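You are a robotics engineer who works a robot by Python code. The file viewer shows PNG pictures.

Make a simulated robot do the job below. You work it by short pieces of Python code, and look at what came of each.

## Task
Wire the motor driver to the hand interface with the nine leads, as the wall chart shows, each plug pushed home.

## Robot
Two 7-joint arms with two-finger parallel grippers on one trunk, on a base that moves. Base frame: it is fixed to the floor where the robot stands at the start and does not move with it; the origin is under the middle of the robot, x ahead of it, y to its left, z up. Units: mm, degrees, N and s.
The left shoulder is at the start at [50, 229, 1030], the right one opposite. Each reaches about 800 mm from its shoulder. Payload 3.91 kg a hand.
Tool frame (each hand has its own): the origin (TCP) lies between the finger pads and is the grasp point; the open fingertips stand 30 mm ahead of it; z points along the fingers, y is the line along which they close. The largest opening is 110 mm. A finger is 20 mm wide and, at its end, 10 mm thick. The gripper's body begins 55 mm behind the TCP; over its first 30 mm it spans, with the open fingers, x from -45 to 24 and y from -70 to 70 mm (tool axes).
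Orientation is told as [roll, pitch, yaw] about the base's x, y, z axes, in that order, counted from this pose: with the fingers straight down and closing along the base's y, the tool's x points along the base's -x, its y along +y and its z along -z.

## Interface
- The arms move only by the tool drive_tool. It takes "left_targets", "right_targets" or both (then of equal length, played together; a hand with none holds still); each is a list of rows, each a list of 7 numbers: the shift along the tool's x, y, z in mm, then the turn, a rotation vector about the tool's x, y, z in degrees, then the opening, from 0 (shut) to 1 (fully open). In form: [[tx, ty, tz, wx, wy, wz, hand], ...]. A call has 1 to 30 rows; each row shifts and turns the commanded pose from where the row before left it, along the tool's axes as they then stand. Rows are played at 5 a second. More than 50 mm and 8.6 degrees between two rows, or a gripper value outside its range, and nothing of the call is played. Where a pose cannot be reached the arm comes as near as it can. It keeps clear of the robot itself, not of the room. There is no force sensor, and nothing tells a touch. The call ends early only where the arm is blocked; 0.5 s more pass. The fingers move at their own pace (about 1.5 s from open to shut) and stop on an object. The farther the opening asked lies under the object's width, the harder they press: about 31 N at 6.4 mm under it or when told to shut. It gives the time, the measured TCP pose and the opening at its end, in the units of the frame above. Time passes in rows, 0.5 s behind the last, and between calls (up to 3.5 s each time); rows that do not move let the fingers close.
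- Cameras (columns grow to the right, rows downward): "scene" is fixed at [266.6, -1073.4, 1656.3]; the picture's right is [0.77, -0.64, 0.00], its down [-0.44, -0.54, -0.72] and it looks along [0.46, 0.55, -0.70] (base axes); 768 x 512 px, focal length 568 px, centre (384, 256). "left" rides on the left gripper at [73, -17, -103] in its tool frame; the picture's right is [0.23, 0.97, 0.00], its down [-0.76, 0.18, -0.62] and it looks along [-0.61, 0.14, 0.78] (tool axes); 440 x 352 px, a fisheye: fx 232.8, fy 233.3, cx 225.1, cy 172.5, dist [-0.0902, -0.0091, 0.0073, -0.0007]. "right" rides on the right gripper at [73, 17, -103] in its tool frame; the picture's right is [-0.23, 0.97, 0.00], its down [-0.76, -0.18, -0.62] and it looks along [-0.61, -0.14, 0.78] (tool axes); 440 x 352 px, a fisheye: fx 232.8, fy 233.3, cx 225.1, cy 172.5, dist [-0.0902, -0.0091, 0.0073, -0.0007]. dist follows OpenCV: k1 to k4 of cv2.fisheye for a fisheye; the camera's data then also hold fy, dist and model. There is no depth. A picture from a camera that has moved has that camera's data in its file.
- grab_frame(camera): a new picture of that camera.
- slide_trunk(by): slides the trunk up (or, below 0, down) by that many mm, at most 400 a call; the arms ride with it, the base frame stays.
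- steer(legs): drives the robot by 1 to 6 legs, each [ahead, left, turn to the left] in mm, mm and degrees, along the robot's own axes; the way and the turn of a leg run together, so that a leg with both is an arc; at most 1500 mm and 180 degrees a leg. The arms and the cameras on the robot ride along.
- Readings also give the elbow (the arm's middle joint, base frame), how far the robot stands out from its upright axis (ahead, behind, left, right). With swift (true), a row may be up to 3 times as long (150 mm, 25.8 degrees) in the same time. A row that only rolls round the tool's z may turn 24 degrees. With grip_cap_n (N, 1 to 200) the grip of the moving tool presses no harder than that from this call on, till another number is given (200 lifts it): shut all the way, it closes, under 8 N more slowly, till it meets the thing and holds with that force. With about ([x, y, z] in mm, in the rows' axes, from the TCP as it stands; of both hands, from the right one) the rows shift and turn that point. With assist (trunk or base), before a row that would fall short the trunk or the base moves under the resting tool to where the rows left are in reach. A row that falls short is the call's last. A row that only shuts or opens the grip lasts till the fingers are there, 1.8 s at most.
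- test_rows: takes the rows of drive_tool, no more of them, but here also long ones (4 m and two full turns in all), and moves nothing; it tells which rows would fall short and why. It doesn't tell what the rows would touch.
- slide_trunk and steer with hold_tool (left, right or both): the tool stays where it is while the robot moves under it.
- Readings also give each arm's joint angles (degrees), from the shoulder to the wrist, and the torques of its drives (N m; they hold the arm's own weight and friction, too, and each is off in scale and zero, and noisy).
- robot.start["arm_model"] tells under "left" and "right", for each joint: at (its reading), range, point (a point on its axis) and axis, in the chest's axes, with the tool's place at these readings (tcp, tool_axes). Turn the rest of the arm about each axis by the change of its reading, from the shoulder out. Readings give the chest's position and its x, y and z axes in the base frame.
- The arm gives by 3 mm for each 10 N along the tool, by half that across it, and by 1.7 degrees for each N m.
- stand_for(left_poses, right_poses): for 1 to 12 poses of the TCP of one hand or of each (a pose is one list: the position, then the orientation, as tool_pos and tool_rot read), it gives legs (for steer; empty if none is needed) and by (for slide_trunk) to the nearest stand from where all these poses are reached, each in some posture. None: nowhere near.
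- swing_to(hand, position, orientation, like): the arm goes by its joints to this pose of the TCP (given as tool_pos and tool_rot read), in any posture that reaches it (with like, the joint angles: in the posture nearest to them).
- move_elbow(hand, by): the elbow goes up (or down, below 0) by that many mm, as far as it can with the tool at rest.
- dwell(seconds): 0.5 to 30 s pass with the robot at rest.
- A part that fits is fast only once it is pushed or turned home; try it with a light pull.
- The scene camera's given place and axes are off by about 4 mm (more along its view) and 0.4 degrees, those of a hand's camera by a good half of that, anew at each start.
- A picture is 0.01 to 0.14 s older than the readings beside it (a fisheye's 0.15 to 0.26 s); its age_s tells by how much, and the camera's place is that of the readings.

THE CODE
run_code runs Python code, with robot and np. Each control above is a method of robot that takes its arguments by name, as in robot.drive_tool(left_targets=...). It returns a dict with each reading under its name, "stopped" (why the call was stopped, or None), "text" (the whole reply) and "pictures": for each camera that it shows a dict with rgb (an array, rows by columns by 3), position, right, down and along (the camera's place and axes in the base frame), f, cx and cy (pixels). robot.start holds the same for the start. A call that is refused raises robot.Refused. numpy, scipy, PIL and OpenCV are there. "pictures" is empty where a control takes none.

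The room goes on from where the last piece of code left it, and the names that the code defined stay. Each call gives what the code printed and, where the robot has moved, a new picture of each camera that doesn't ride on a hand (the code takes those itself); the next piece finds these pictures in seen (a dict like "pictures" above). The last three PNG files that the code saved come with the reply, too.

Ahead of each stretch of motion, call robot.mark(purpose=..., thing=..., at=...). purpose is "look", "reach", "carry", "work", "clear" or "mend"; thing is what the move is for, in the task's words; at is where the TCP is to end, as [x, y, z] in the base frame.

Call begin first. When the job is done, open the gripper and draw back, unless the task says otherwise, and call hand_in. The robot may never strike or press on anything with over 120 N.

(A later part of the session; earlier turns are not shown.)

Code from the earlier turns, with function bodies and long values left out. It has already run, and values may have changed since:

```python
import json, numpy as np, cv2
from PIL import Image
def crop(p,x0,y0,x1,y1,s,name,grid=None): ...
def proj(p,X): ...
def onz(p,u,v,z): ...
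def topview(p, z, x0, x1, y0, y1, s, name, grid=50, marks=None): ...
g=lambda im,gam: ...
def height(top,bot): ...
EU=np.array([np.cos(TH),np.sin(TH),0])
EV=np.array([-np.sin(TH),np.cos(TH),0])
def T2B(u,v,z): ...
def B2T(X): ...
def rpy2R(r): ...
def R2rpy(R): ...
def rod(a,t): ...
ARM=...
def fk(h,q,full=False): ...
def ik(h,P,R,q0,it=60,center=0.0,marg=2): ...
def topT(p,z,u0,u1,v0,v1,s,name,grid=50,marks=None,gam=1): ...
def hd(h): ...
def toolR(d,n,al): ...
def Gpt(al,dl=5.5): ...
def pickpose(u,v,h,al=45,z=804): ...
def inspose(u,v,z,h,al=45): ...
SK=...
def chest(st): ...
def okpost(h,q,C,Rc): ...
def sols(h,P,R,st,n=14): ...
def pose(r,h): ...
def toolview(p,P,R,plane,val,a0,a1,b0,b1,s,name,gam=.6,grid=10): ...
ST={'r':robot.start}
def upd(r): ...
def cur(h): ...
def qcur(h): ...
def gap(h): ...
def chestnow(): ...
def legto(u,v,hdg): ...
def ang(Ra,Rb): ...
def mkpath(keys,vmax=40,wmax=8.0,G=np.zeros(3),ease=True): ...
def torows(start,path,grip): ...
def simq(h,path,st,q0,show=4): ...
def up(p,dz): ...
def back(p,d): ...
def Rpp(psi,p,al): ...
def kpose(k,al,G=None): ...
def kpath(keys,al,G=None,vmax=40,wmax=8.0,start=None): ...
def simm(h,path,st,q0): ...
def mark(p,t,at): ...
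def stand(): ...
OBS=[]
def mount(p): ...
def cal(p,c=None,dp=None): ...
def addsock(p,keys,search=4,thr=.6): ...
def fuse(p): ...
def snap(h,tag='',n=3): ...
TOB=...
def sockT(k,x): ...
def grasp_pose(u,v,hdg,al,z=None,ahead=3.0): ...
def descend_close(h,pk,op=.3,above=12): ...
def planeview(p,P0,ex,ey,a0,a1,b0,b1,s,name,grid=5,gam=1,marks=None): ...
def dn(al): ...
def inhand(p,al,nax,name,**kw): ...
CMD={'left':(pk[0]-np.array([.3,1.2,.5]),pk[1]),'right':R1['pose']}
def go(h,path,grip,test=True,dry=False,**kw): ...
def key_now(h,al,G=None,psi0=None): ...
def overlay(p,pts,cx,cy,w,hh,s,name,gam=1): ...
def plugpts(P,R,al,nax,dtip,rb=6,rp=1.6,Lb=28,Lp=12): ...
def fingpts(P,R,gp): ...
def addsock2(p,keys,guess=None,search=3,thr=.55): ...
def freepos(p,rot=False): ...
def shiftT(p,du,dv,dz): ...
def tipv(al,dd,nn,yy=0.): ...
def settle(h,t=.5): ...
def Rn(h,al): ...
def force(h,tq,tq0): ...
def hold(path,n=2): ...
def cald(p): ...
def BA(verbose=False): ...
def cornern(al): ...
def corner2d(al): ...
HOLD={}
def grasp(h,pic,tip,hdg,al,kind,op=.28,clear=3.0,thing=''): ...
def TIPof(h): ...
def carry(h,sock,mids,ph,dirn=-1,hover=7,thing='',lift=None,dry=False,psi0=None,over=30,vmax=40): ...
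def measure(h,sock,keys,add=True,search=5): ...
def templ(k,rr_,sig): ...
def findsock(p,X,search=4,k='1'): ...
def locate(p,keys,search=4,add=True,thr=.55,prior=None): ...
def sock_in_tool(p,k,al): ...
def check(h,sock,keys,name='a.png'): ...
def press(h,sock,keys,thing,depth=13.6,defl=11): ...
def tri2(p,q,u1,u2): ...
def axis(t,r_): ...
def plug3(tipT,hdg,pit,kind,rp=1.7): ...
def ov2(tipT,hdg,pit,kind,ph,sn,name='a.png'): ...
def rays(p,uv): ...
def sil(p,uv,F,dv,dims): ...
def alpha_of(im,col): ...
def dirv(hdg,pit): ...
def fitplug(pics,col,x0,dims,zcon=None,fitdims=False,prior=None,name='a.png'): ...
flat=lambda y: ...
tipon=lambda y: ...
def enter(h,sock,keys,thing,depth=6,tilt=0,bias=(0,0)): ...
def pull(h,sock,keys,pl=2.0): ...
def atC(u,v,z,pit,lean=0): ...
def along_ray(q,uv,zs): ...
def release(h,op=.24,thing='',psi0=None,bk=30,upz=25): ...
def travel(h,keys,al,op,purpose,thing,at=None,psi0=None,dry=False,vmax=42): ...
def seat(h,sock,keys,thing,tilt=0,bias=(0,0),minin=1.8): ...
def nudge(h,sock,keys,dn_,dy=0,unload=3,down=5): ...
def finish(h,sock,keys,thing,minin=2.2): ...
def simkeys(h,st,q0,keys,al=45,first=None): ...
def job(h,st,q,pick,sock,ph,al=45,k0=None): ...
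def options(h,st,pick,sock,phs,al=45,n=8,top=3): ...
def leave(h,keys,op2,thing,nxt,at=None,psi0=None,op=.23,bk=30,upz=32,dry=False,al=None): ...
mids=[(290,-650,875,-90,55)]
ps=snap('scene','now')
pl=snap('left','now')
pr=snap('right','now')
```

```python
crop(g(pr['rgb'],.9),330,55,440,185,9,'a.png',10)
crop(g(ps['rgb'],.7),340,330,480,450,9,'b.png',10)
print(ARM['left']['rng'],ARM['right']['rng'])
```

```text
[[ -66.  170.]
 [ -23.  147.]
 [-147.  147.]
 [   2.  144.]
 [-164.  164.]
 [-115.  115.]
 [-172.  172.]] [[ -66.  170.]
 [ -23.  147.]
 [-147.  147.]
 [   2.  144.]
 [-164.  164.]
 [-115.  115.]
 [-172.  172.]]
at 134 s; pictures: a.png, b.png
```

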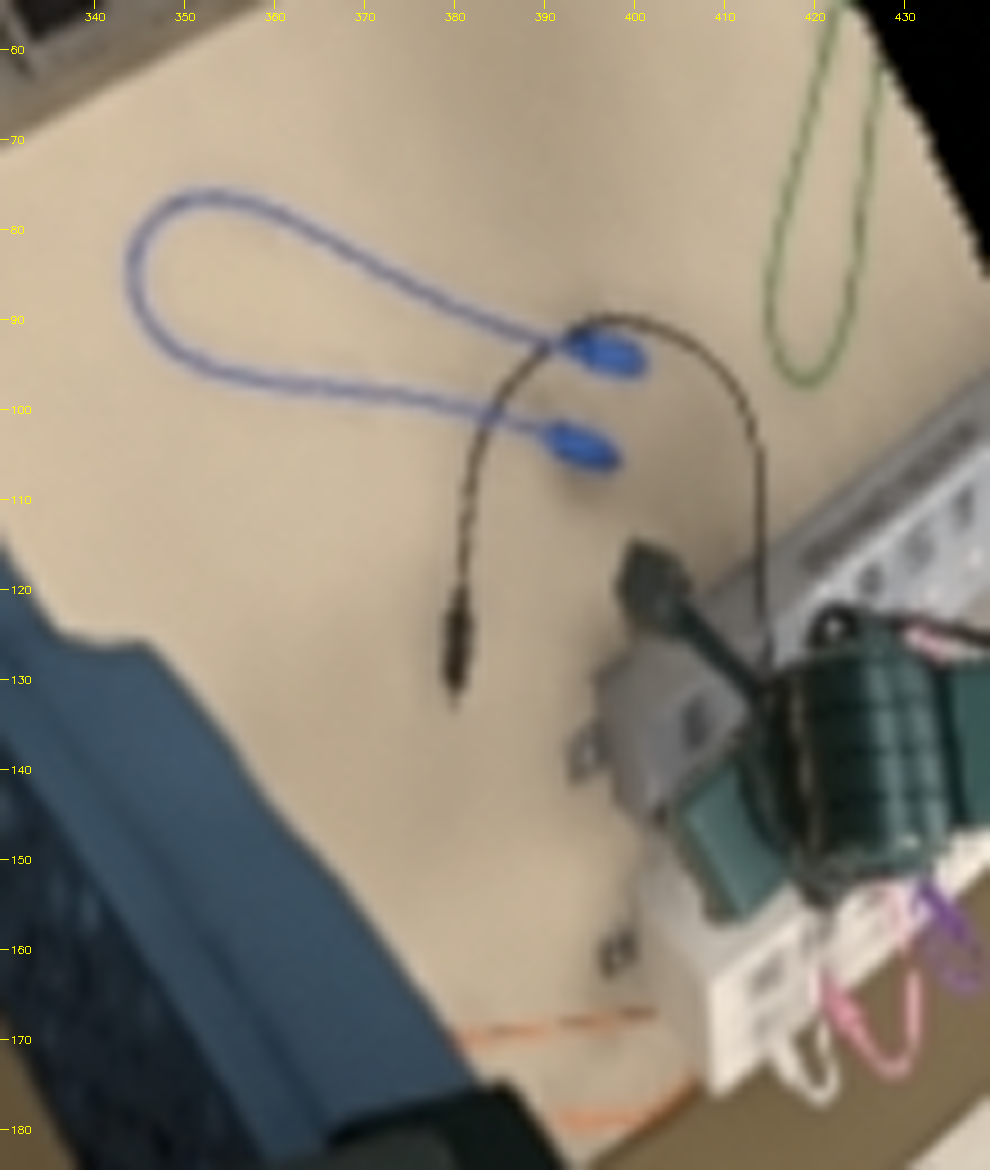

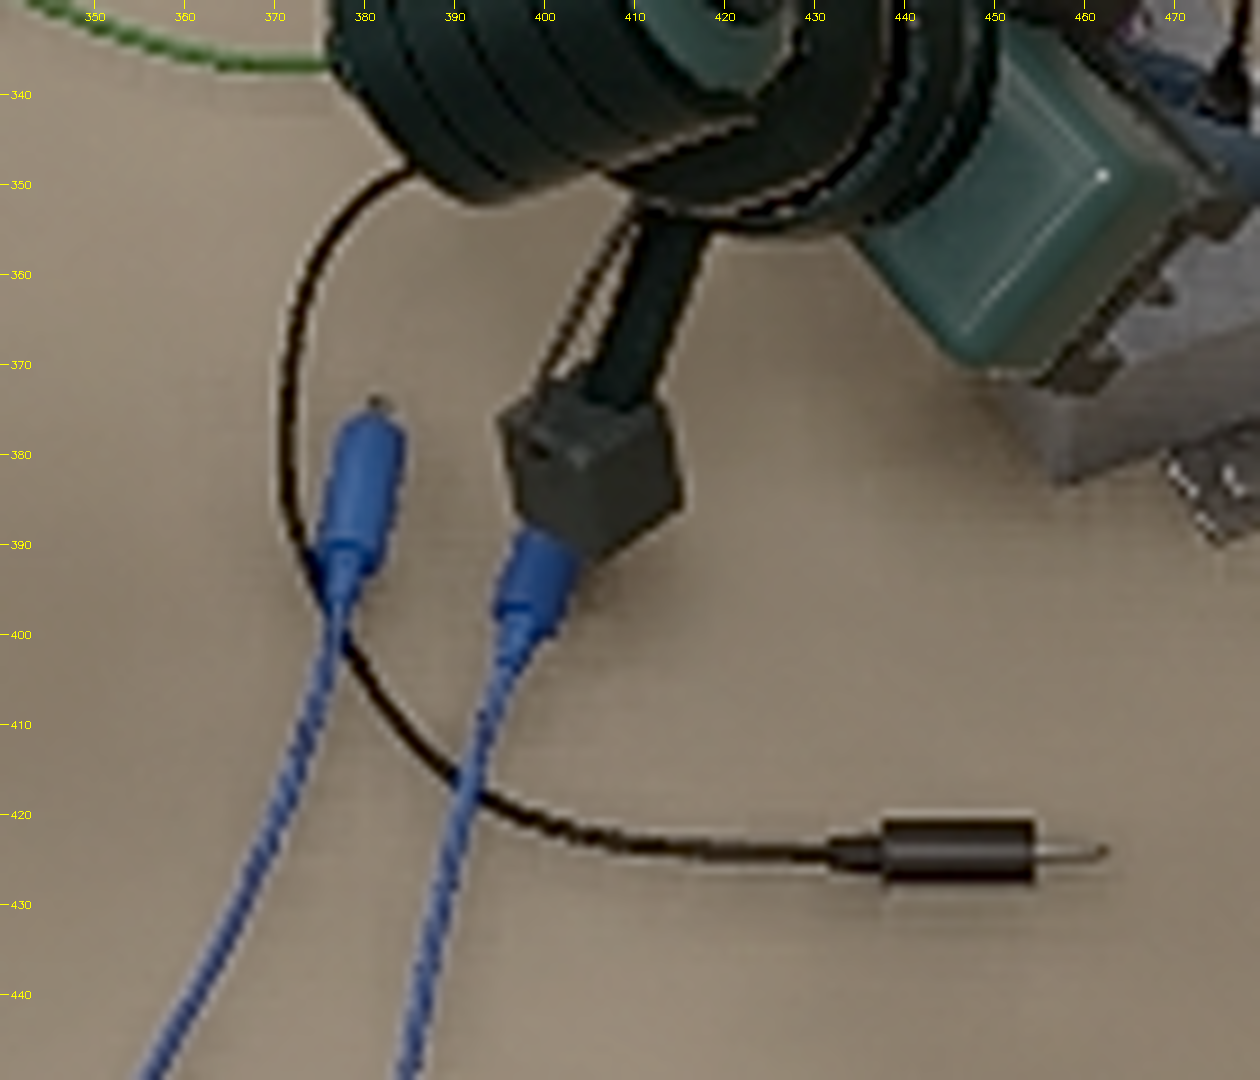

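```python
THICK=dict(rb=6.5,Lp=8.5,Lb=26)
st=stand(); print(np.round(st))
def c2T(st,x,y,z):
    C,Rc=chest(st); return B2T(C+Rc@np.array([x,y,z]))
for xyz in [(330,360,-70),(300,400,-70),(350,400,-60)]:
  for psi,pit in [(-170,60),(-150,60),(-170,45),(-130,50)]:
    k=c2T(st,*xyz); k0=key_now('left',45,psi0=-170); b=hd(k0[3]); b=np.array([b@EU,b@EV])
    ks=[k0,(k0[0]+30*b[0],k0[1]+30*b[1],k0[2]+32,k0[3],90),(k0[0]-90,k0[1]+50,1000,k0[3],80),(*k,psi,pit)]
    print(xyz,np.round(k),psi,pit,simm('left',kpath(ks,45),st,qcur('left')))
st2=(-288,-380,15,1127)
for pick,sock in [((190,-597,48),'5'),((190,-597,48),'C'),((160,-571,48),'C'),((160,-571,48),'5'),((235,-678,-10),'G')]:
    options('right',st2,pick,sock,[10,20,30],top=3)
print('bench corner',[B2T(onz(cal(ps),277,108,z)).round() for z in (150,250)])
```

```text
[-287. -490.  -25. 1127.]
(330, 360, -70) [ 164. -303. 1057.] -170 60 {'m': 6, 'e': np.float64(0.0), 'ok': True, 'jump': 8, 'q': array([121.,  84., -90., 132., -82., 109., -98.])}
(330, 360, -70) [ 164. -303. 1057.] -150 60 {'m': 4, 'e': np.float64(0.0), 'ok': True, 'jump': 8, 'q': array([125.,  79., -96., 131., -81., 111., -76.])}
(330, 360, -70) [ 164. -303. 1057.] -170 45 {'m': 4, 'e': np.float64(0.0), 'ok': True, 'jump': 7, 'q': array([ 120.,   81.,  -93.,  121.,  -71.,  111., -102.])}
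(330, 360, -70) [ 164. -303. 1057.] -130 50 {'m': 4, 'e': np.float64(0.0), 'ok': True, 'jump': 7, 'q': array([124.,  79., -97., 123., -74., 111., -60.])}
(300, 400, -70) [ 153. -254. 1057.] -170 60 {'m': 3, 'e': np.float64(0.0), 'ok': True, 'jump': 8, 'q': array([ 113.,   94.,  -78.,  134.,  -82.,  112., -107.])}
(300, 400, -70) [ 153. -254. 1057.] -150 60 {'m': 2, 'e': np.float64(8.5), 'ok': True, 'jump': 27, 'q': array([ 168.,   87., -137.,  132.,  -82.,  113.,  -83.])}
(300, 400, -70) [ 153. -254. 1057.] -170 45 {'m': 2, 'e': np.float64(9.0), 'ok': True, 'jump': 34, 'q': array([ 168.,   88., -139.,  121.,  -72.,  113., -109.])}
(300, 400, -70) [ 153. -254. 1057.] -130 50 {'m': 2, 'e': np.float64(4.4), 'ok': True, 'jump': 25, 'q': array([ 168.,   86., -139.,  124.,  -75.,  113.,  -67.])}
(350, 400, -60) [ 199. -275. 1067.] -170 60 {'m': 5, 'e': np.float64(0.0), 'ok': True, 'jump': 8, 'q': array([ 119.,   86.,  -88.,  124.,  -85.,  110., -108.])}
(350, 400, -60) [ 199. -275. 1067.] -150 60 {'m': 2, 'e': np.float64(0.0), 'ok': True, 'jump': 7, 'q': array([123.,  82., -95., 123., -86., 113., -86.])}
(350, 400, -60) [ 199. -275. 1067.] -170 45 {'m': 2, 'e': np.float64(0.0), 'ok': True, 'jump': 7, 'q': array([ 123.,   81.,  -95.,  112.,  -74.,  113., -111.])}
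(350, 400, -60) [ 199. -275. 1067.] -130 50 {'m': 2, 'e': np.float64(0.0), 'ok': True, 'jump': 7, 'q': array([126.,  80., -99., 115., -78., 113., -69.])}
right (-288, -380, 15, 1127) (190, -597, 48) 5
    19 ph 30 turn 162 [   2.   93.  -39.  120. -113.   12.    6.] [  79.   51.  -98.  102. -140.   44. -121.]
    19 ph 30 turn 162 [ -23.   47.   17.  120. -112.   57.  -25.] [  79.   51.  -98.  102. -140.   44. -121.]
    18 ph 20 turn 152 [   2.   93.  -39.  120. -113.   12.    6.] [  80.   48. -100.  104. -145.   54. -107.]
right (-288, -380, 15, 1127) (190, -597, 48) C
    19 ph 10 turn 142 [  -4.   93.  -33.  120. -114.   12.    7.] [  89.   20. -107.   64. -127.   50. -110.]
    19 ph 20 turn 152 [  -4.   93.  -33.  120. -114.   12.    7.] [  88.   24. -105.   66. -123.   43. -123.]
    19 ph 30 turn 162 [  -4.   93.  -33.  120. -114.   12.    7.] [  88.   26. -104.   65. -113.   36. -140.]
right (-288, -380, 15, 1127) (160, -571, 48) C
    12 ph 10 turn 142 [  44.   92.  -82.  127. -139.   16.   30.] [  89.   20. -107.   64. -127.   50. -110.]
    12 ph 20 turn 152 [  44.   92.  -82.  127. -139.   16.   30.] [  88.   24. -105.   66. -123.   43. -123.]
    12 ph 30 turn 162 [  44.   92.  -82.  127. -139.   16.   30.] [  88.   26. -104.   65. -113.   36. -140.]
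right (-288, -380, 15, 1127) (160, -571, 48) 5
    12 ph 10 turn 142 [  51.   92.  -89.  127. -138.   17.   29.] [  84.   43. -105.  103. -147.   62.  -93.]
    12 ph 20 turn 152 [  51.   92.  -89.  127. -138.   17.   29.] [  80.   48. -100.  104. -145.   54. -107.]
    12 ph 30 turn 162 [  51.   92.  -89.  127. -138.   17.   29.] [  79.   51.  -98.  102. -140.   44. -121.]
right (-288, -380, 15, 1127) (235, -678, -10) G
    14 ph 10 turn -160 [ -3.  78. -25. 124.  16. -61. -96.] [ 69.  46. -74.  81.  44. -55.  48.]
    14 ph 20 turn -150 [ -3.  78. -25. 124.  16. -61. -96.] [ 68.  48. -72.  79.  53. -49.  33.]
    14 ph 30 turn -140 [ -3.  78. -25. 124.  16. -61. -96.] [ 67.  49. -70.  76.  66. -45.  13.]
bench corner [array([ 456., 1600.,  150.]), array([ 423., 1421.,  250.])]
at 134 s; pictures: none, as the robot has not moved
```

```python
for xyz in [(430,390,-90),(400,430,-110),(450,440,-110)]:
  for psi,pit in [(-170,90),(-170,105),(-190,100),(-150,100)]:
    k=c2T(st,*xyz); 
    ks=[k0,(k0[0]+30*b[0],k0[1]+30*b[1],k0[2]+32,k0[3],90),(k0[0]-90,k0[1]+60,1000,k0[3],90),(*k,psi,pit)]
    print(xyz,np.round(k),psi,pit,simm('left',kpath(ks,45),st,qcur('left')))
print(legto(-288,-380,15))
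```

```text
(430, 390, -90) [ 267. -318. 1037.] -170 90 {'m': 8, 'e': np.float64(0.0), 'ok': True, 'jump': 9, 'q': array([ 111.,   81.,  -98.,  136., -124.,   94.,  -95.])}
(430, 390, -90) [ 267. -318. 1037.] -170 105 {'m': 2, 'e': np.float64(7.4), 'ok': True, 'jump': 11, 'q': array([ 107.,   81., -104.,  142., -145.,   95.,  -87.])}
(430, 390, -90) [ 267. -318. 1037.] -190 100 {'m': 2, 'e': np.float64(2.2), 'ok': True, 'jump': 13, 'q': array([ 100.,   98.,  -92.,  142., -133.,   69., -114.])}
(430, 390, -90) [ 267. -318. 1037.] -150 100 {'m': 6, 'e': np.float64(0.0), 'ok': True, 'jump': 7, 'q': array([ 121.,   65., -118.,  133., -129.,  109.,  -66.])}
(400, 430, -110) [ 257. -269. 1017.] -170 90 {'m': 5, 'e': np.float64(0.0), 'ok': True, 'jump': 10, 'q': array([ 101.,   94.,  -91.,  139., -127.,   88., -101.])}
(400, 430, -110) [ 257. -269. 1017.] -170 105 {'m': 2, 'e': np.float64(24.5), 'ok': True, 'jump': 10, 'q': array([ 101.,   89., -100.,  142., -146.,   89.,  -92.])}
(400, 430, -110) [ 257. -269. 1017.] -190 100 {'m': 2, 'e': np.float64(13.8), 'ok': True, 'jump': 13, 'q': array([  92.,  110.,  -89.,  142., -133.,   57., -120.])}
(400, 430, -110) [ 257. -269. 1017.] -150 100 {'m': 5, 'e': np.float64(0.0), 'ok': True, 'jump': 8, 'q': array([ 110.,   79., -109.,  139., -139.,  108.,  -74.])}
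(450, 440, -110) [ 306. -281. 1017.] -170 90 {'m': 11, 'e': np.float64(0.0), 'ok': True, 'jump': 9, 'q': array([ 101.,   87.,  -93.,  129., -128.,   85., -103.])}
(450, 440, -110) [ 306. -281. 1017.] -170 105 {'m': 6, 'e': np.float64(0.0), 'ok': True, 'jump': 9, 'q': array([  95.,   89.,  -97.,  136., -151.,   83.,  -93.])}
(450, 440, -110) [ 306. -281. 1017.] -190 100 {'m': 5, 'e': np.float64(0.0), 'ok': True, 'jump': 12, 'q': array([  92.,  101.,  -89.,  133., -134.,   58., -119.])}
(450, 440, -110) [ 306. -281. 1017.] -150 100 {'m': 12, 'e': np.float64(0.0), 'ok': True, 'jump': 7, 'q': array([ 109.,   74., -110.,  128., -139.,  103.,  -76.])}
[-12.41368478615835, 110.37021749678279, 39.900000000000006]
at 134 s; pictures: none, as the robot has not moved
```

```python
k=c2T(st,420,430,-70); 
ks=[k0,(k0[0]+30*b[0],k0[1]+30*b[1],k0[2]+32,k0[3],90),(k0[0]-80,k0[1]+45,1005,k0[3],88),(*k,-165,82)]
path=kpath(ks,45,vmax=42); print(np.round(k),len(path),simm('left',path,st,qcur('left')))
if go('left',path,.23,dry=True):
    mark('clear','black lead',path[-1][0]); r=go('left',[CMD['left']]*2+path,.23,test=False)
    ps=snap('scene','after9'); crop(g(ps['rgb'],.75),340,220,600,460,5,'a.png',20)
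    pl=snap('left','park'); crop(g(pl['rgb'],.8),0,0,440,260,3,'b.png')
```

```text
[ 275. -277. 1057.] 12 {'m': 16, 'e': np.float64(0.0), 'ok': True, 'jump': 9, 'q': array([ 114.,   84.,  -94.,  127., -113.,   98., -103.])}
test ok 12
t=137.8 rows=14 errT=[-1.5 -1.9  1.9] ang=0.58 gap=25.5 q=[ 140.   83. -121.  128. -112.   96. -101.] tq=[5.5, -10.55, 5.61, 0.0, -0.36, -0.09, -0.09]
at 138 s; pictures: scene, a.png, b.png
```

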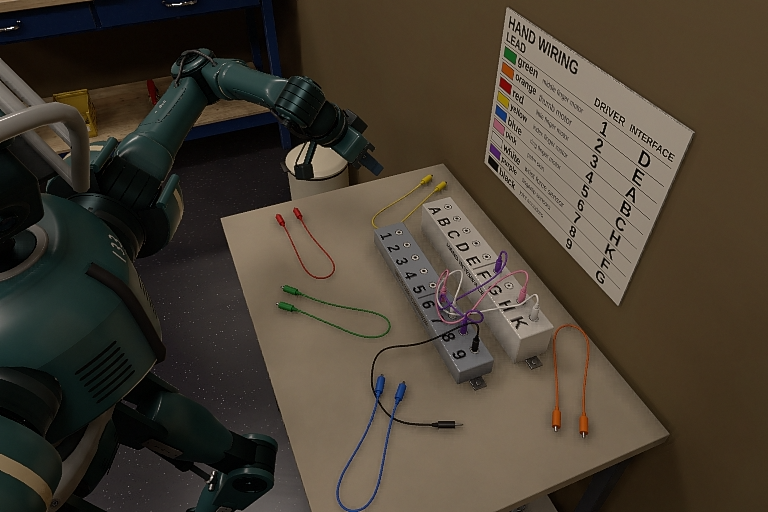

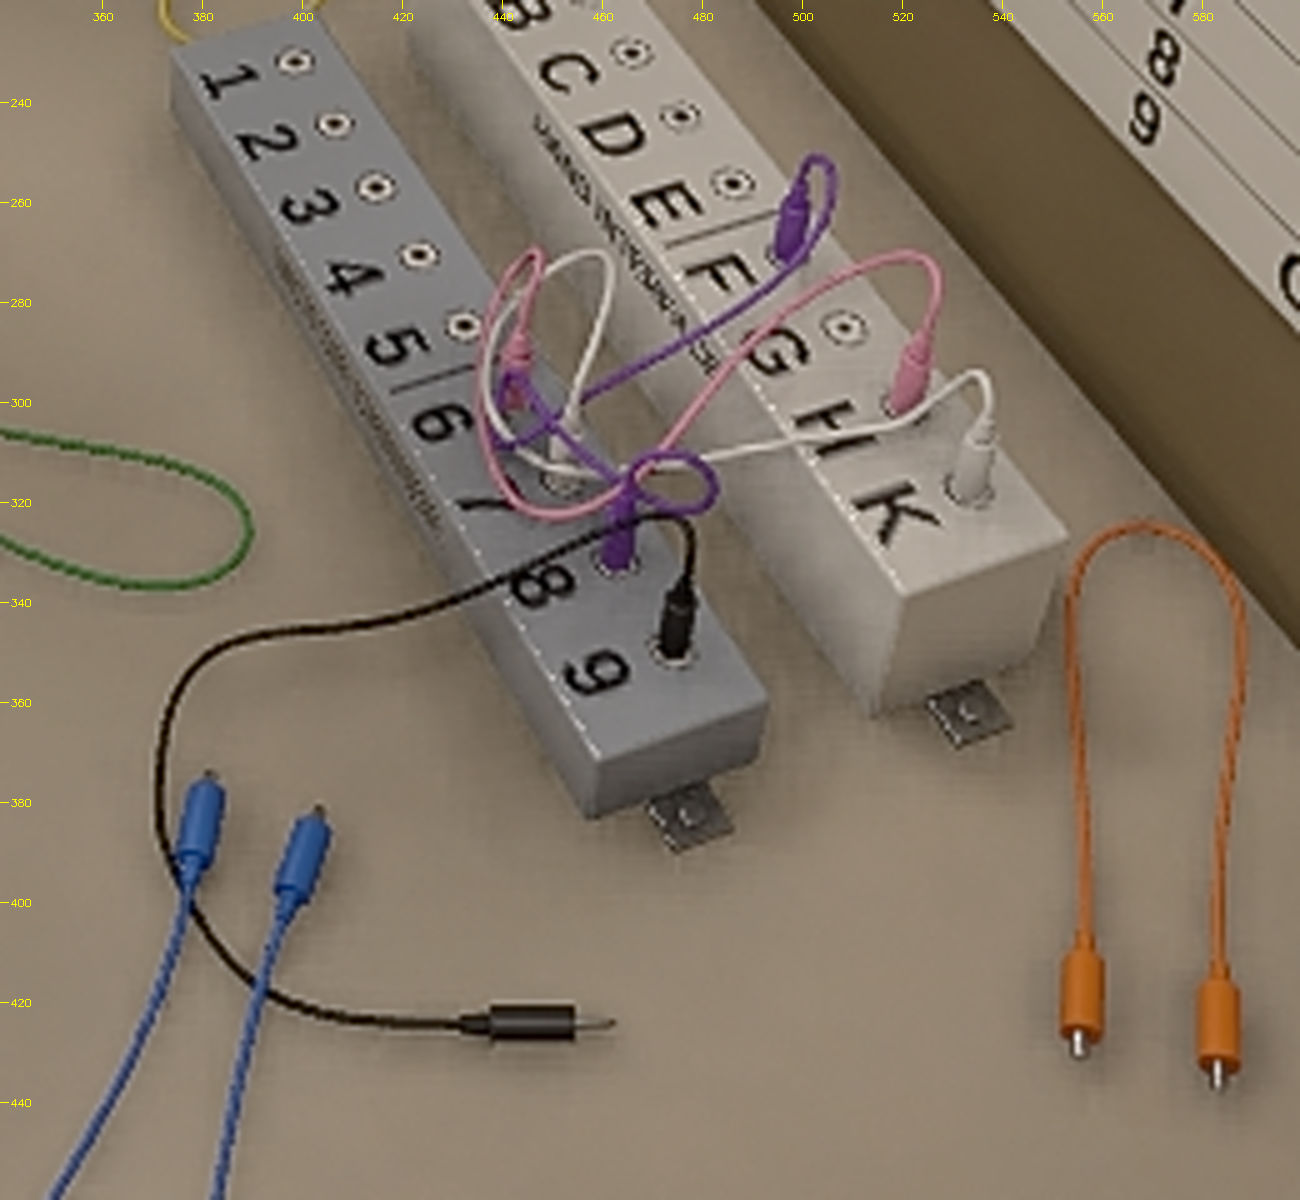

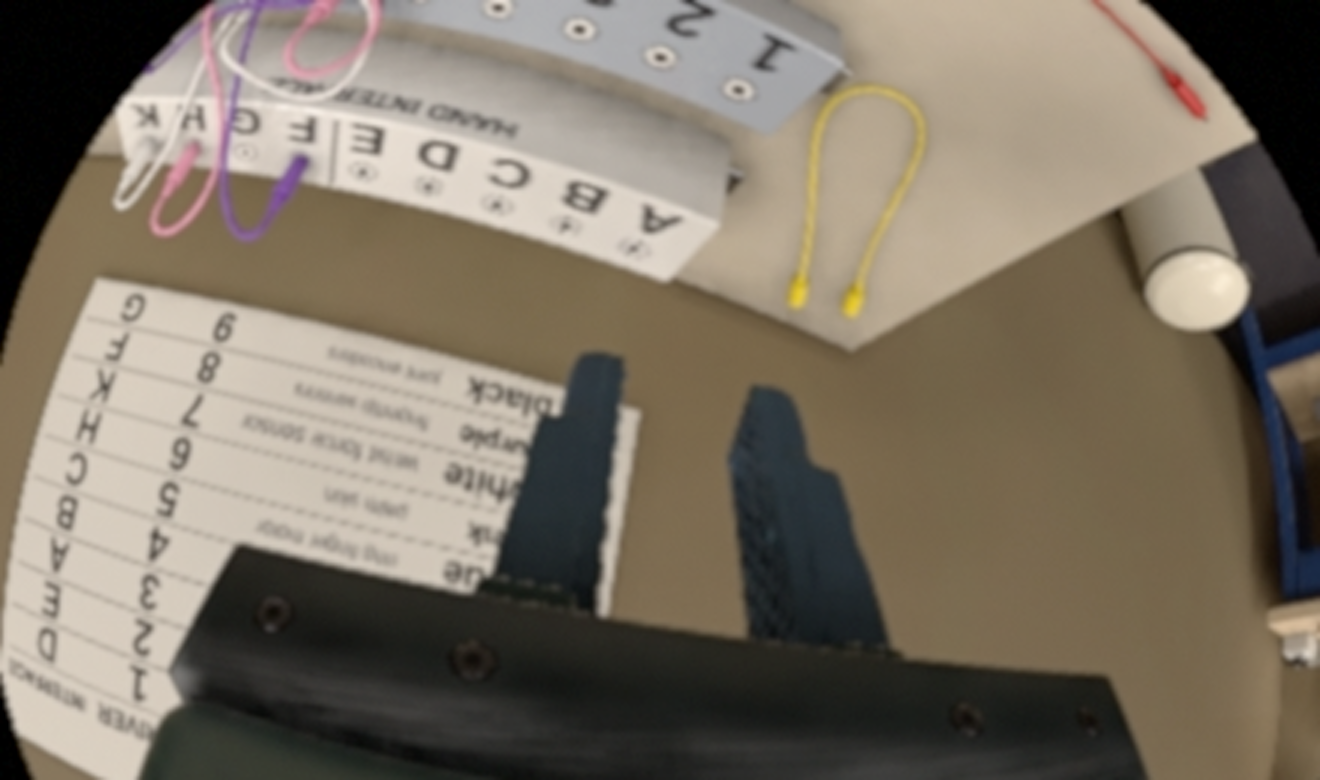

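```python
for st2 in [(-326,-390,15,1127),(-326,-390,15,1080)]:
  for pick,sock in [((190,-597,48),'C'),((160,-571,48),'5'),((150,-600,-130),'C'),((235,-678,-20),'G'),((83,-285,135),'D'),((63,-328,135),'1')]:
    options('right',st2,pick,sock,[15,30],top=4)
```

```text
right (-326, -390, 15, 1127) (190, -597, 48) C
    24 ph 15 turn 147 [  41.   86.  -72.  114. -103.   19.   -5.] [  87.   14. -104.   48. -117.   42. -128.]
    15 ph 30 turn 162 [  41.   86.  -72.  114. -103.   19.   -5.] [  85.   19. -100.   47. -102.   35. -157.]
    12 ph 30 turn 162 [ -2.  20.  24. 114.  53. -85. 140.] [ 76.  18. -76.  47.  61. -44.  18.]
    11 ph 15 turn 147 [ -2.  20.  24. 114.  53. -85. 140.] [ 77.  15. -81.  48.  47. -50.  44.]
right (-326, -390, 15, 1127) (160, -571, 48) 5
    19 ph 15 turn 147 [  37.   86.  -70.  121. -125.   20.   17.] [  83.   41. -103.   94. -142.   53. -104.]
    19 ph 30 turn 162 [  37.   86.  -70.  121. -125.   20.   17.] [  82.   46. -101.   92. -134.   40. -125.]
    19 ph 15 turn 147 [ -17.   51.    6.  121. -118.   54.  -15.] [  83.   41. -103.   94. -142.   53. -104.]
    19 ph 30 turn 162 [ -17.   51.    6.  121. -118.   54.  -15.] [  82.   46. -101.   92. -134.   40. -125.]
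right (-326, -390, 15, 1127) (150, -600, -130) C
right (-326, -390, 15, 1127) (235, -678, -20) G
    18 ph 15 turn -145 [ 40.  73. -66. 116.  20. -71. -87.] [ 71.  40. -72.  67.  52. -49.  34.]
    18 ph 30 turn -130 [ 40.  73. -66. 116.  20. -71. -87.] [ 69.  42. -68.  62.  70. -45.   4.]
    4 ph 15 turn 215 [  40.   73.  -65.  116. -160.   71.   93.] [  87.   41. -102.   67. -117.   38. -136.]
right (-326, -390, 15, 1127) (83, -285, 135) D
    28 ph 15 turn 60 [ 59.  28. -73.  82. -74.  73. -76.] [  87.   22. -104.   55. -118.   42. -128.]
    24 ph 15 turn 60 [ 56.  27. -68.  82. 103. -76. 105.] [ 78.  23. -83.  55.  49. -49.  45.]
    24 ph 30 turn 75 [ 56.  27. -68.  82. 103. -76. 105.] [ 76.  26. -78.  54.  64. -43.  18.]
    14 ph 30 turn 75 [ 59.  28. -73.  82. -74.  73. -76.] [  85.   26. -100.   54. -102.   35. -157.]
right (-326, -390, 15, 1127) (63, -328, 135) 1
    30 ph 15 turn 60 [ 66.  38. -87.  92. -64.  64. -79.] [  87.   10. -110.   69. -133.   54.  -97.]
    30 ph 30 turn 75 [ 66.  38. -87.  92. -64.  64. -79.] [  86.   17. -107.   72. -131.   43. -115.]
right (-326, -390, 15, 1080) (190, -597, 48) C
    21 ph 15 turn 147 [ 62.  90. -85. 118. -97.  25.  -6.] [  91.   16. -103.   50. -114.   46. -130.]
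    14 ph 30 turn 162 [ 62.  90. -85. 118. -97.  25.  -6.] [  89.   20.  -98.   50. -101.   40. -157.]
    8 ph 30 turn 162 [  1.  25.  24. 118.  56. -89. 147.] [ 80.  20. -76.  50.  63. -49.  19.]
    7 ph 15 turn 147 [  1.  25.  24. 118.  56. -89. 147.] [ 82.  16. -82.  51.  51. -54.  43.]
right (-326, -390, 15, 1080) (160, -571, 48) 5
    17 ph 15 turn 147 [  28.   90.  -53.  126. -114.   25.   12.] [  89.   42. -102.   96. -136.   56. -107.]
    17 ph 30 turn 162 [  28.   90.  -53.  126. -114.   25.   12.] [  88.   47. -101.   95. -127.   44. -128.]
    17 ph 15 turn 147 [ -19.   65.    8.  126. -113.   49.   -5.] [  89.   42. -102.   96. -136.   56. -107.]
    17 ph 30 turn 162 [ -19.   65.    8.  126. -113.   49.   -5.] [  88.   47. -101.   95. -127.   44. -128.]
right (-326, -390, 15, 1080) (150, -600, -130) C
right (-326, -390, 15, 1080) (235, -678, -20) G
    17 ph 15 turn -145 [ 66.  78. -87. 121.  28. -72. -86.] [ 77.  42. -75.  69.  56. -53.  33.]
    17 ph 30 turn -130 [ 66.  78. -87. 121.  28. -72. -86.] [ 75.  43. -70.  64.  72. -49.   5.]
    11 ph 15 turn 215 [  47.   77.  -66.  121. -153.   74.   90.] [  92.   42. -101.   69. -113.   43. -139.]
right (-326, -390, 15, 1080) (83, -285, 135) D
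    25 ph 15 turn 60 [ 70.  30. -82.  87. -64.  69. -74.] [  92.   23. -103.   58. -115.   46. -130.]
    22 ph 15 turn 60 [ 65.  30. -75.  87. 111. -73. 108.] [ 83.  24. -84.  58.  53. -53.  44.]
    22 ph 30 turn 75 [ 65.  30. -75.  87. 111. -73. 108.] [ 80.  27. -78.  56.  66. -48.  18.]
    13 ph 30 turn 75 [ 70.  30. -82.  87. -64.  69. -74.] [  90.   27.  -98.   56. -101.   40. -158.]
right (-326, -390, 15, 1080) (63, -328, 135) 1
    27 ph 15 turn 60 [ 78.  39. -95.  96. -56.  62. -77.] [  92.   11. -109.   72. -129.   57. -100.]
    27 ph 30 turn 75 [ 78.  39. -95.  96. -56.  62. -77.] [  91.   18. -106.   75. -126.   46. -117.]
    23 ph 15 turn 60 [ 56.  36. -65.  96. 105. -78. 111.] [ 82.  13. -92.  72.  42. -64.  72.]
    23 ph 30 turn 75 [ 56.  36. -65.  96. 105. -78. 111.] [ 80.  19. -88.  75.  46. -55.  54.]
at 138 s; pictures: none, as the robot has not moved
```

```python
leg=legto(-326,-390,15); print(leg)
mark('reach','blue lead',T2B(190,-597,830))
r=upd(robot.steer(legs=[leg])); print(np.round(stand(),1))
for h in('left','right'): CMD[h]=snap(h,'stand2')['pose']
pr=OBS[-1]; crop(g(pr['rgb'],.9),0,0,440,352,3,'a.png',20)
print(np.round(key_now('right',45,psi0=190)),qcur('right'),r['chest axes'])
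```

```text
[-50.034356232996366, 96.80119098836761, 39.900000000000006]
[-327.  -394.1   14.6 1128.1]
[  49. -695. 1213.  195.   45.] [  12.   119.3   25.3  103.4  -48.9  115.3 -153.3] [[0.9992, -0.0396, 0.0001], [0.0396, 0.9992, -0.0003], [-0.0001, 0.0003, 1.0]]
at 140 s; pictures: scene, a.png
```

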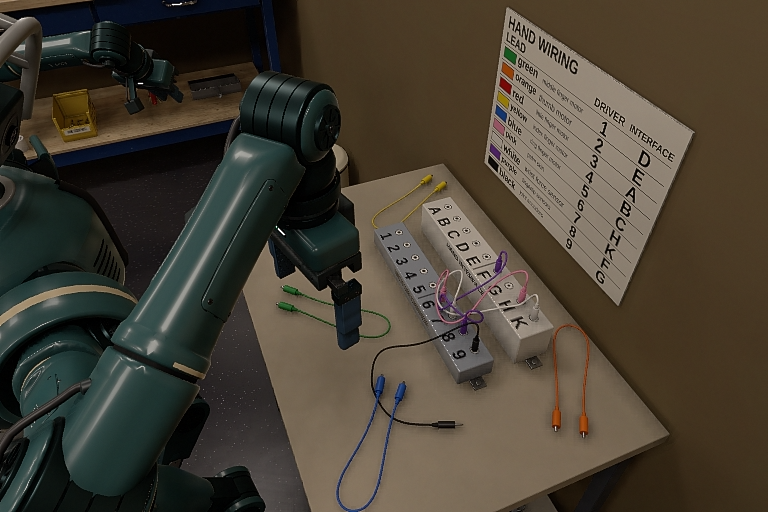

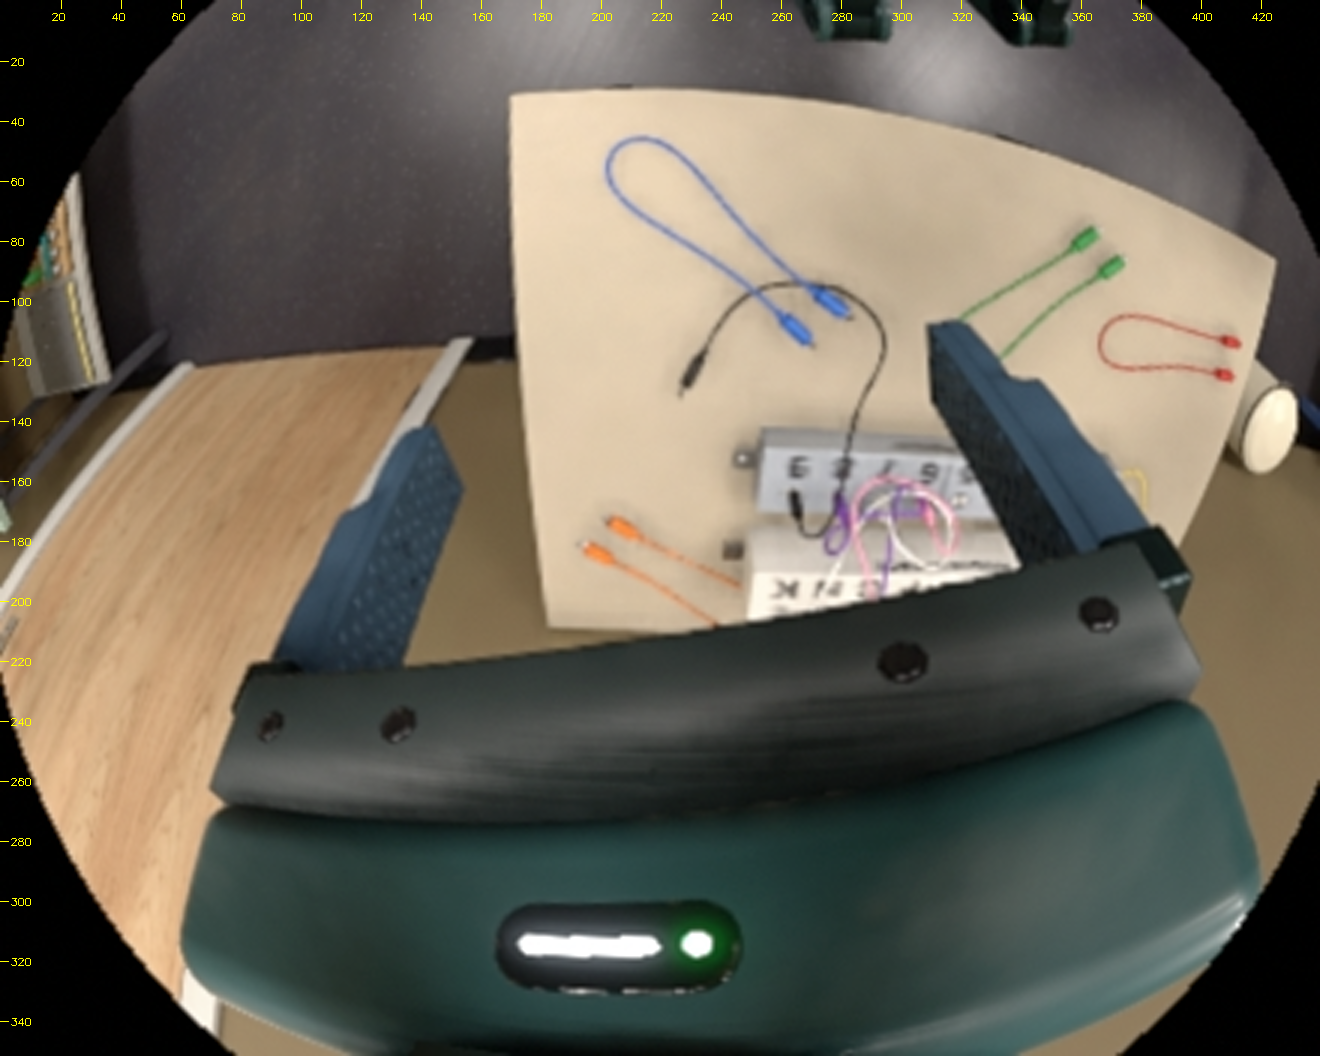

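```python
ps=snap('scene','stand2')
a_=topT(cal(ps),806.5,110,280,-720,-490,3.5,None,10,gam=.75); b_=topT(cal(pr),806.5,110,280,-720,-490,3.5,None,10)
Image.fromarray(np.hstack([a_,b_])).save('a.png')
ks=[(120,-660,1060,120,25),(186,-601,890,50,3),(189,-597,851,48,0)]
travel('right',ks,45,.30,'reach','blue lead',psi0=195,dry=True)
print([ (o[1],o[2],np.round(o[3],1)) for o in TOB if o[0]['cam']=='right'])
```

```text
[  49. -695. 1213.  195.   45.] {'m': 3, 'e': np.float64(0.0), 'ok': True, 'jump': 17, 'q': array([-35., 117.,  -5., 118., -72.,  -3., -15.])}
test ok 21
[]
at 140 s; pictures: scene, a.png
```

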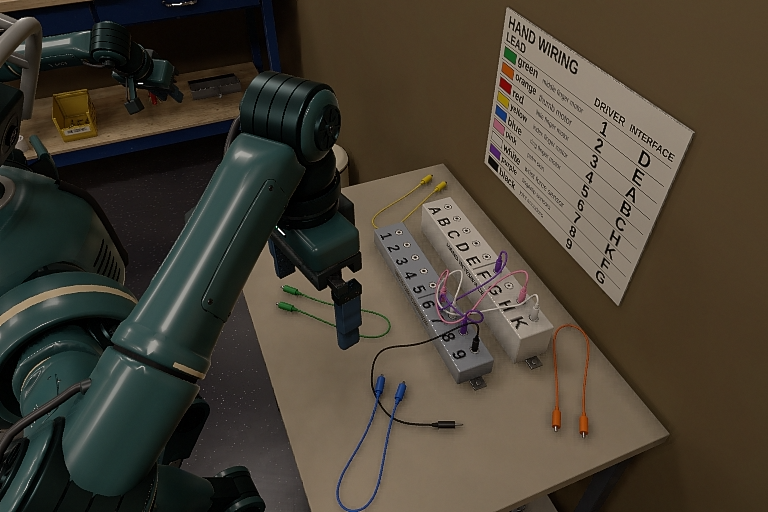

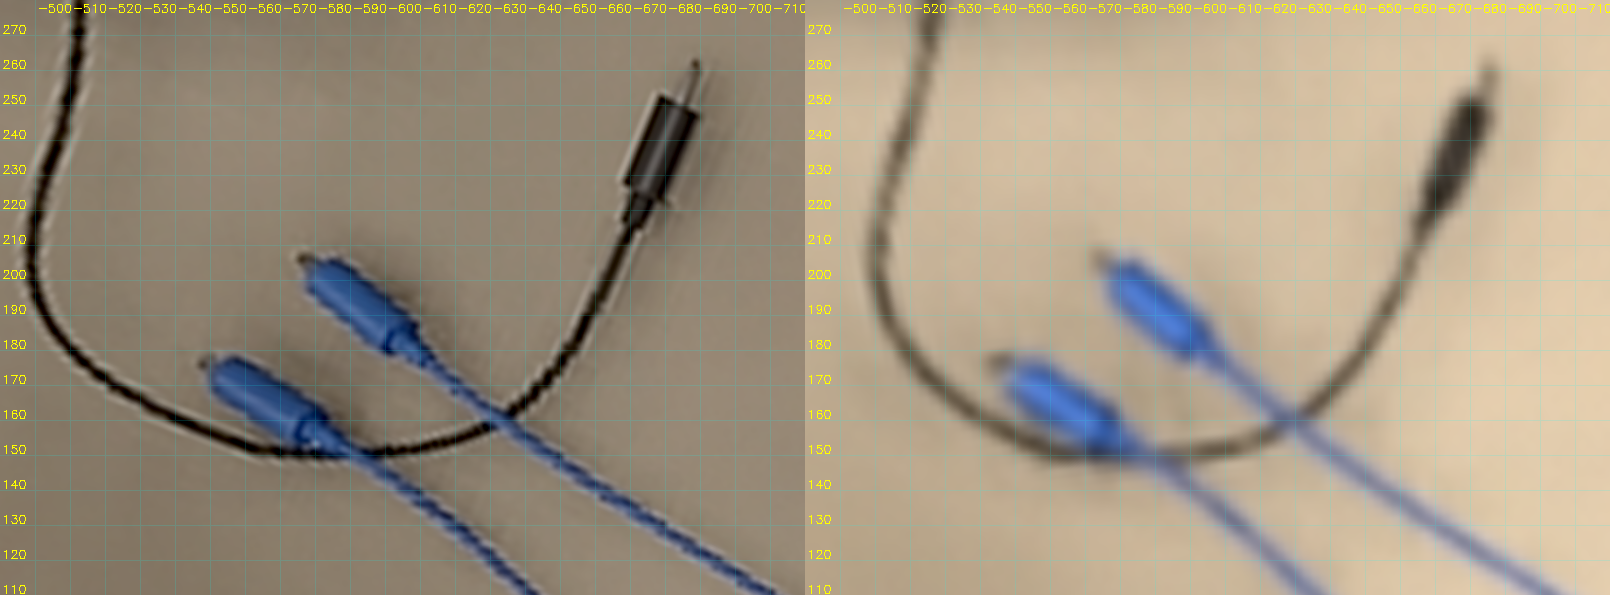

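```python
ks=[(125,-655,1060,120,25),(189,-595,892,52,3),(192,-591.5,851,50,0)]
r=travel('right',ks,45,.30,'reach','blue lead',at=T2B(192,-591,820),psi0=195)
p=snap('right','pre b2'); topT(cal(p),806.2,150,230,-640,-540,10,'a.png',10); crop(p,0,0,440,260,3,'b.png',20); print(r['right_elbow'],r['chest axes'][2],r['chest position'])
```

```text
t=145.3 rows=23 errT=[-0.8 -0.8 -0.6] ang=0.13 gap=33.0 q=[-35. 114.  -3. 117. -37.   1. -53.] tq=[6.06, 9.13, 3.54, -0.13, 0.09, -0.67, 0.0]
[305.5, -844.2, 1218.6] [0.0, 0.0, 1.0] [189.1, -326.5, 1128.9]
at 145 s; pictures: scene, a.png, b.png
```

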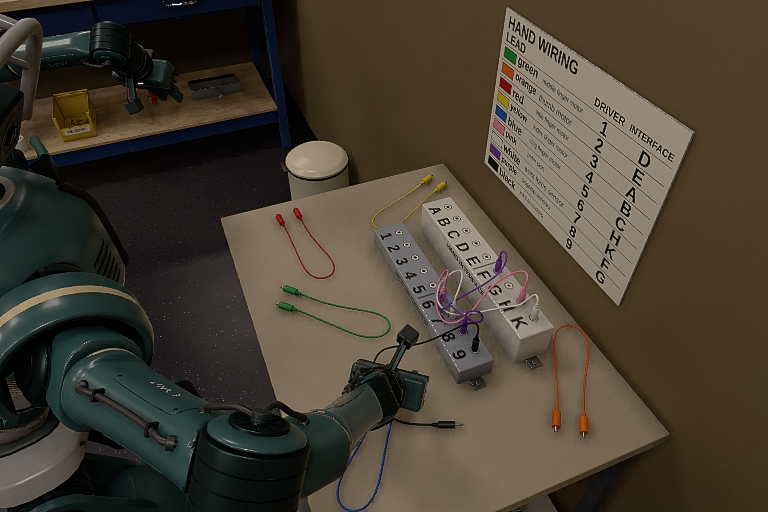

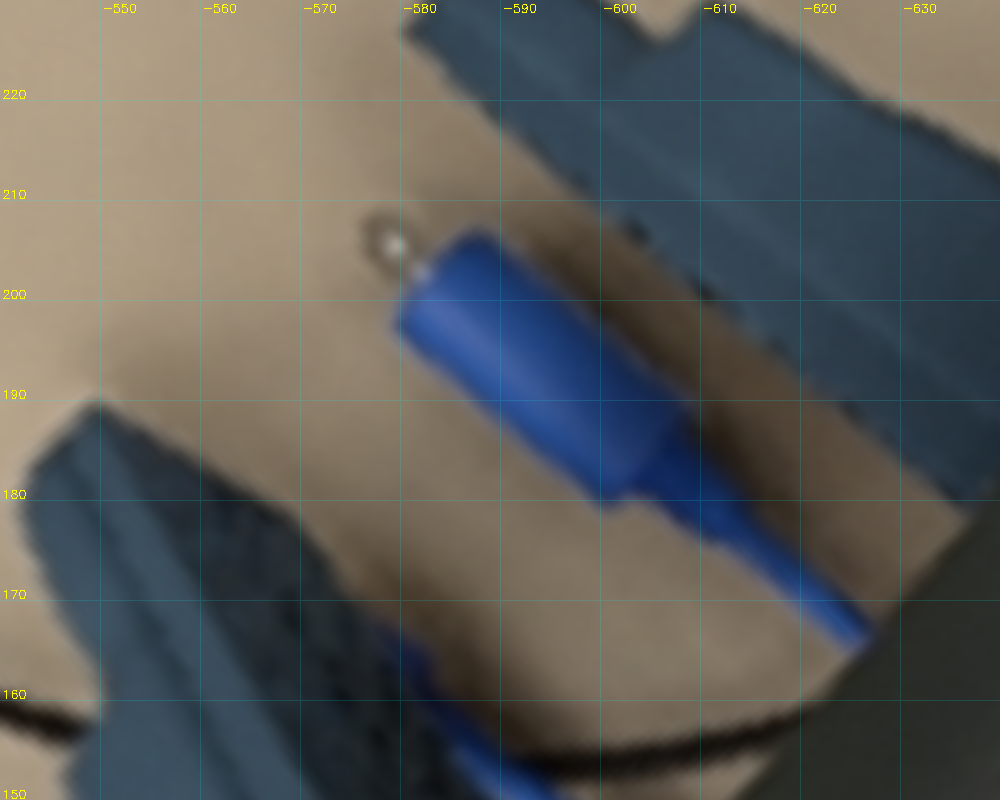

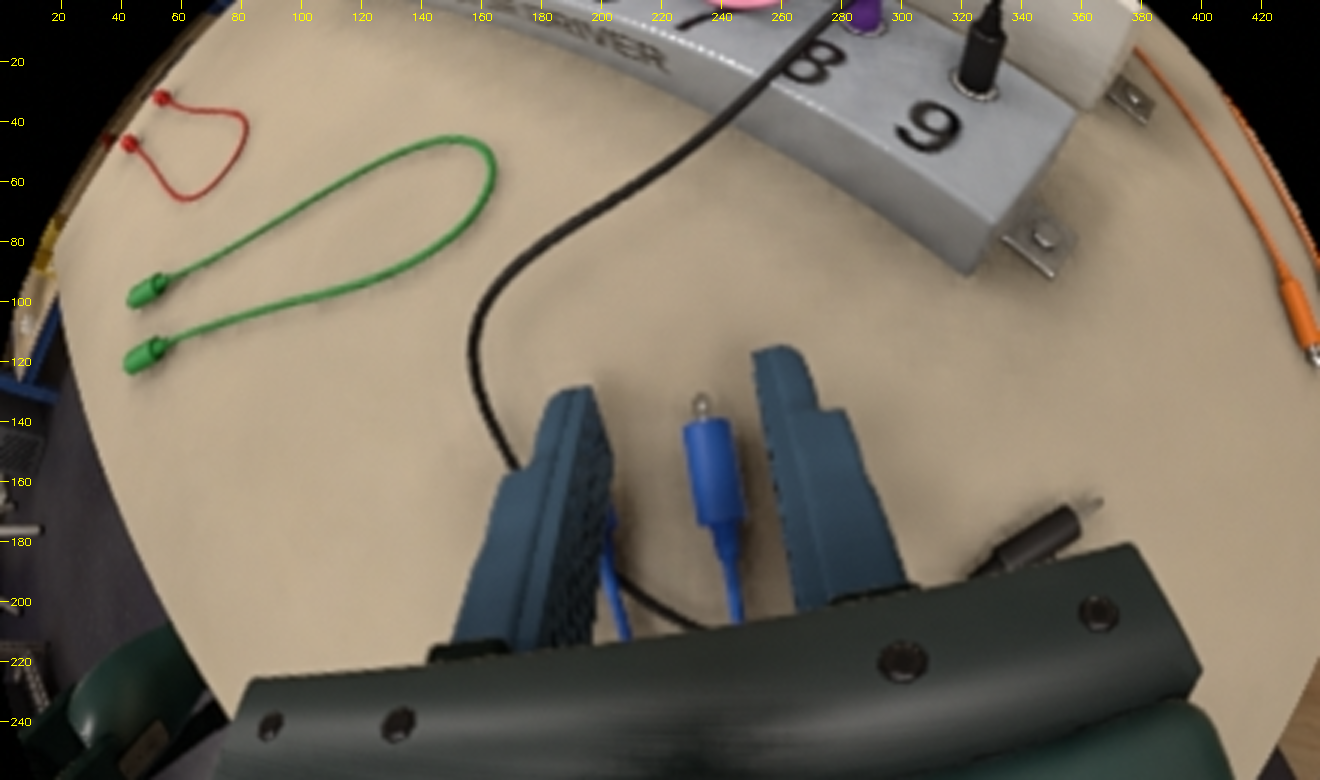

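```python
print([(o[0]['cam'],o[0].get('tag'),o[1],np.round(o[2],1),o[3],o[4]) for o in TOB])
pb2=p
def fcorn(p):
    P,R=p['pose']; gp=p['gap']/2
    return [P+R@np.array([x,s*gp,30]) for x in(10,-10) for s in (1,-1)]
for q_ in (pb2,pr):
    print(q_['gap'],np.round(proj(cal(q_),np.array(fcorn(q_))),1))
overlay(pb2,[(fcorn(pb2),(255,0,0))],225,140,110,80,12,'a.png',.7)
im=overlay(pr,[(fcorn(pr),(255,0,0))],145,150,50,60,12,None,.7); im2=overlay(pr,[(fcorn(pr),(255,0,0))],320,120,50,60,12,None,.7); Image.fromarray(np.hstack([im,im2])).save('b.png')
X=T2B(*SK['9']); circ=lambda k,r_=8.5:[T2B(*SK[k])+r_*(np.cos(t)*EU+np.sin(t)*EV) for t in np.arange(0,6.28,.4)]
overlay(pb2,[(circ('9')+circ('8'),(255,0,0))],310,25,90,50,12,'c.png',.7)
```

```text
[('scene', 'pre white1', 'left', array([10. , 21.8, 30. ]), (381.27777777777777, 309.1666666666667), 1.5), ('scene', 'pre white1', 'left', array([ 10. , -21.8,  30. ]), (399.3888888888889, 298.05555555555554), 1.5), ('left', 'pre white1', 'left', array([ 10. , -16.8,  30. ]), (201.75, 117.0), 1.0), ('left', 'pre white1', 'left', array([10. , 16.8, 30. ]), (256.25, 129.25), 1.0), ('left', 'pre white1', 'left', array([-10. ,  16.8,  30. ]), (248.0, 152.75), 1.0)]
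33.0 [[246.4 115.5]
 [195.7 126. ]
 [251.8 142. ]
 [204.1 151.2]]
110.2 [[304.9 106.1]
 [143.6 139.3]
 [306.6 132.6]
 [154.1 161.9]]
at 145 s; pictures: a.png, b.png, c.png
```

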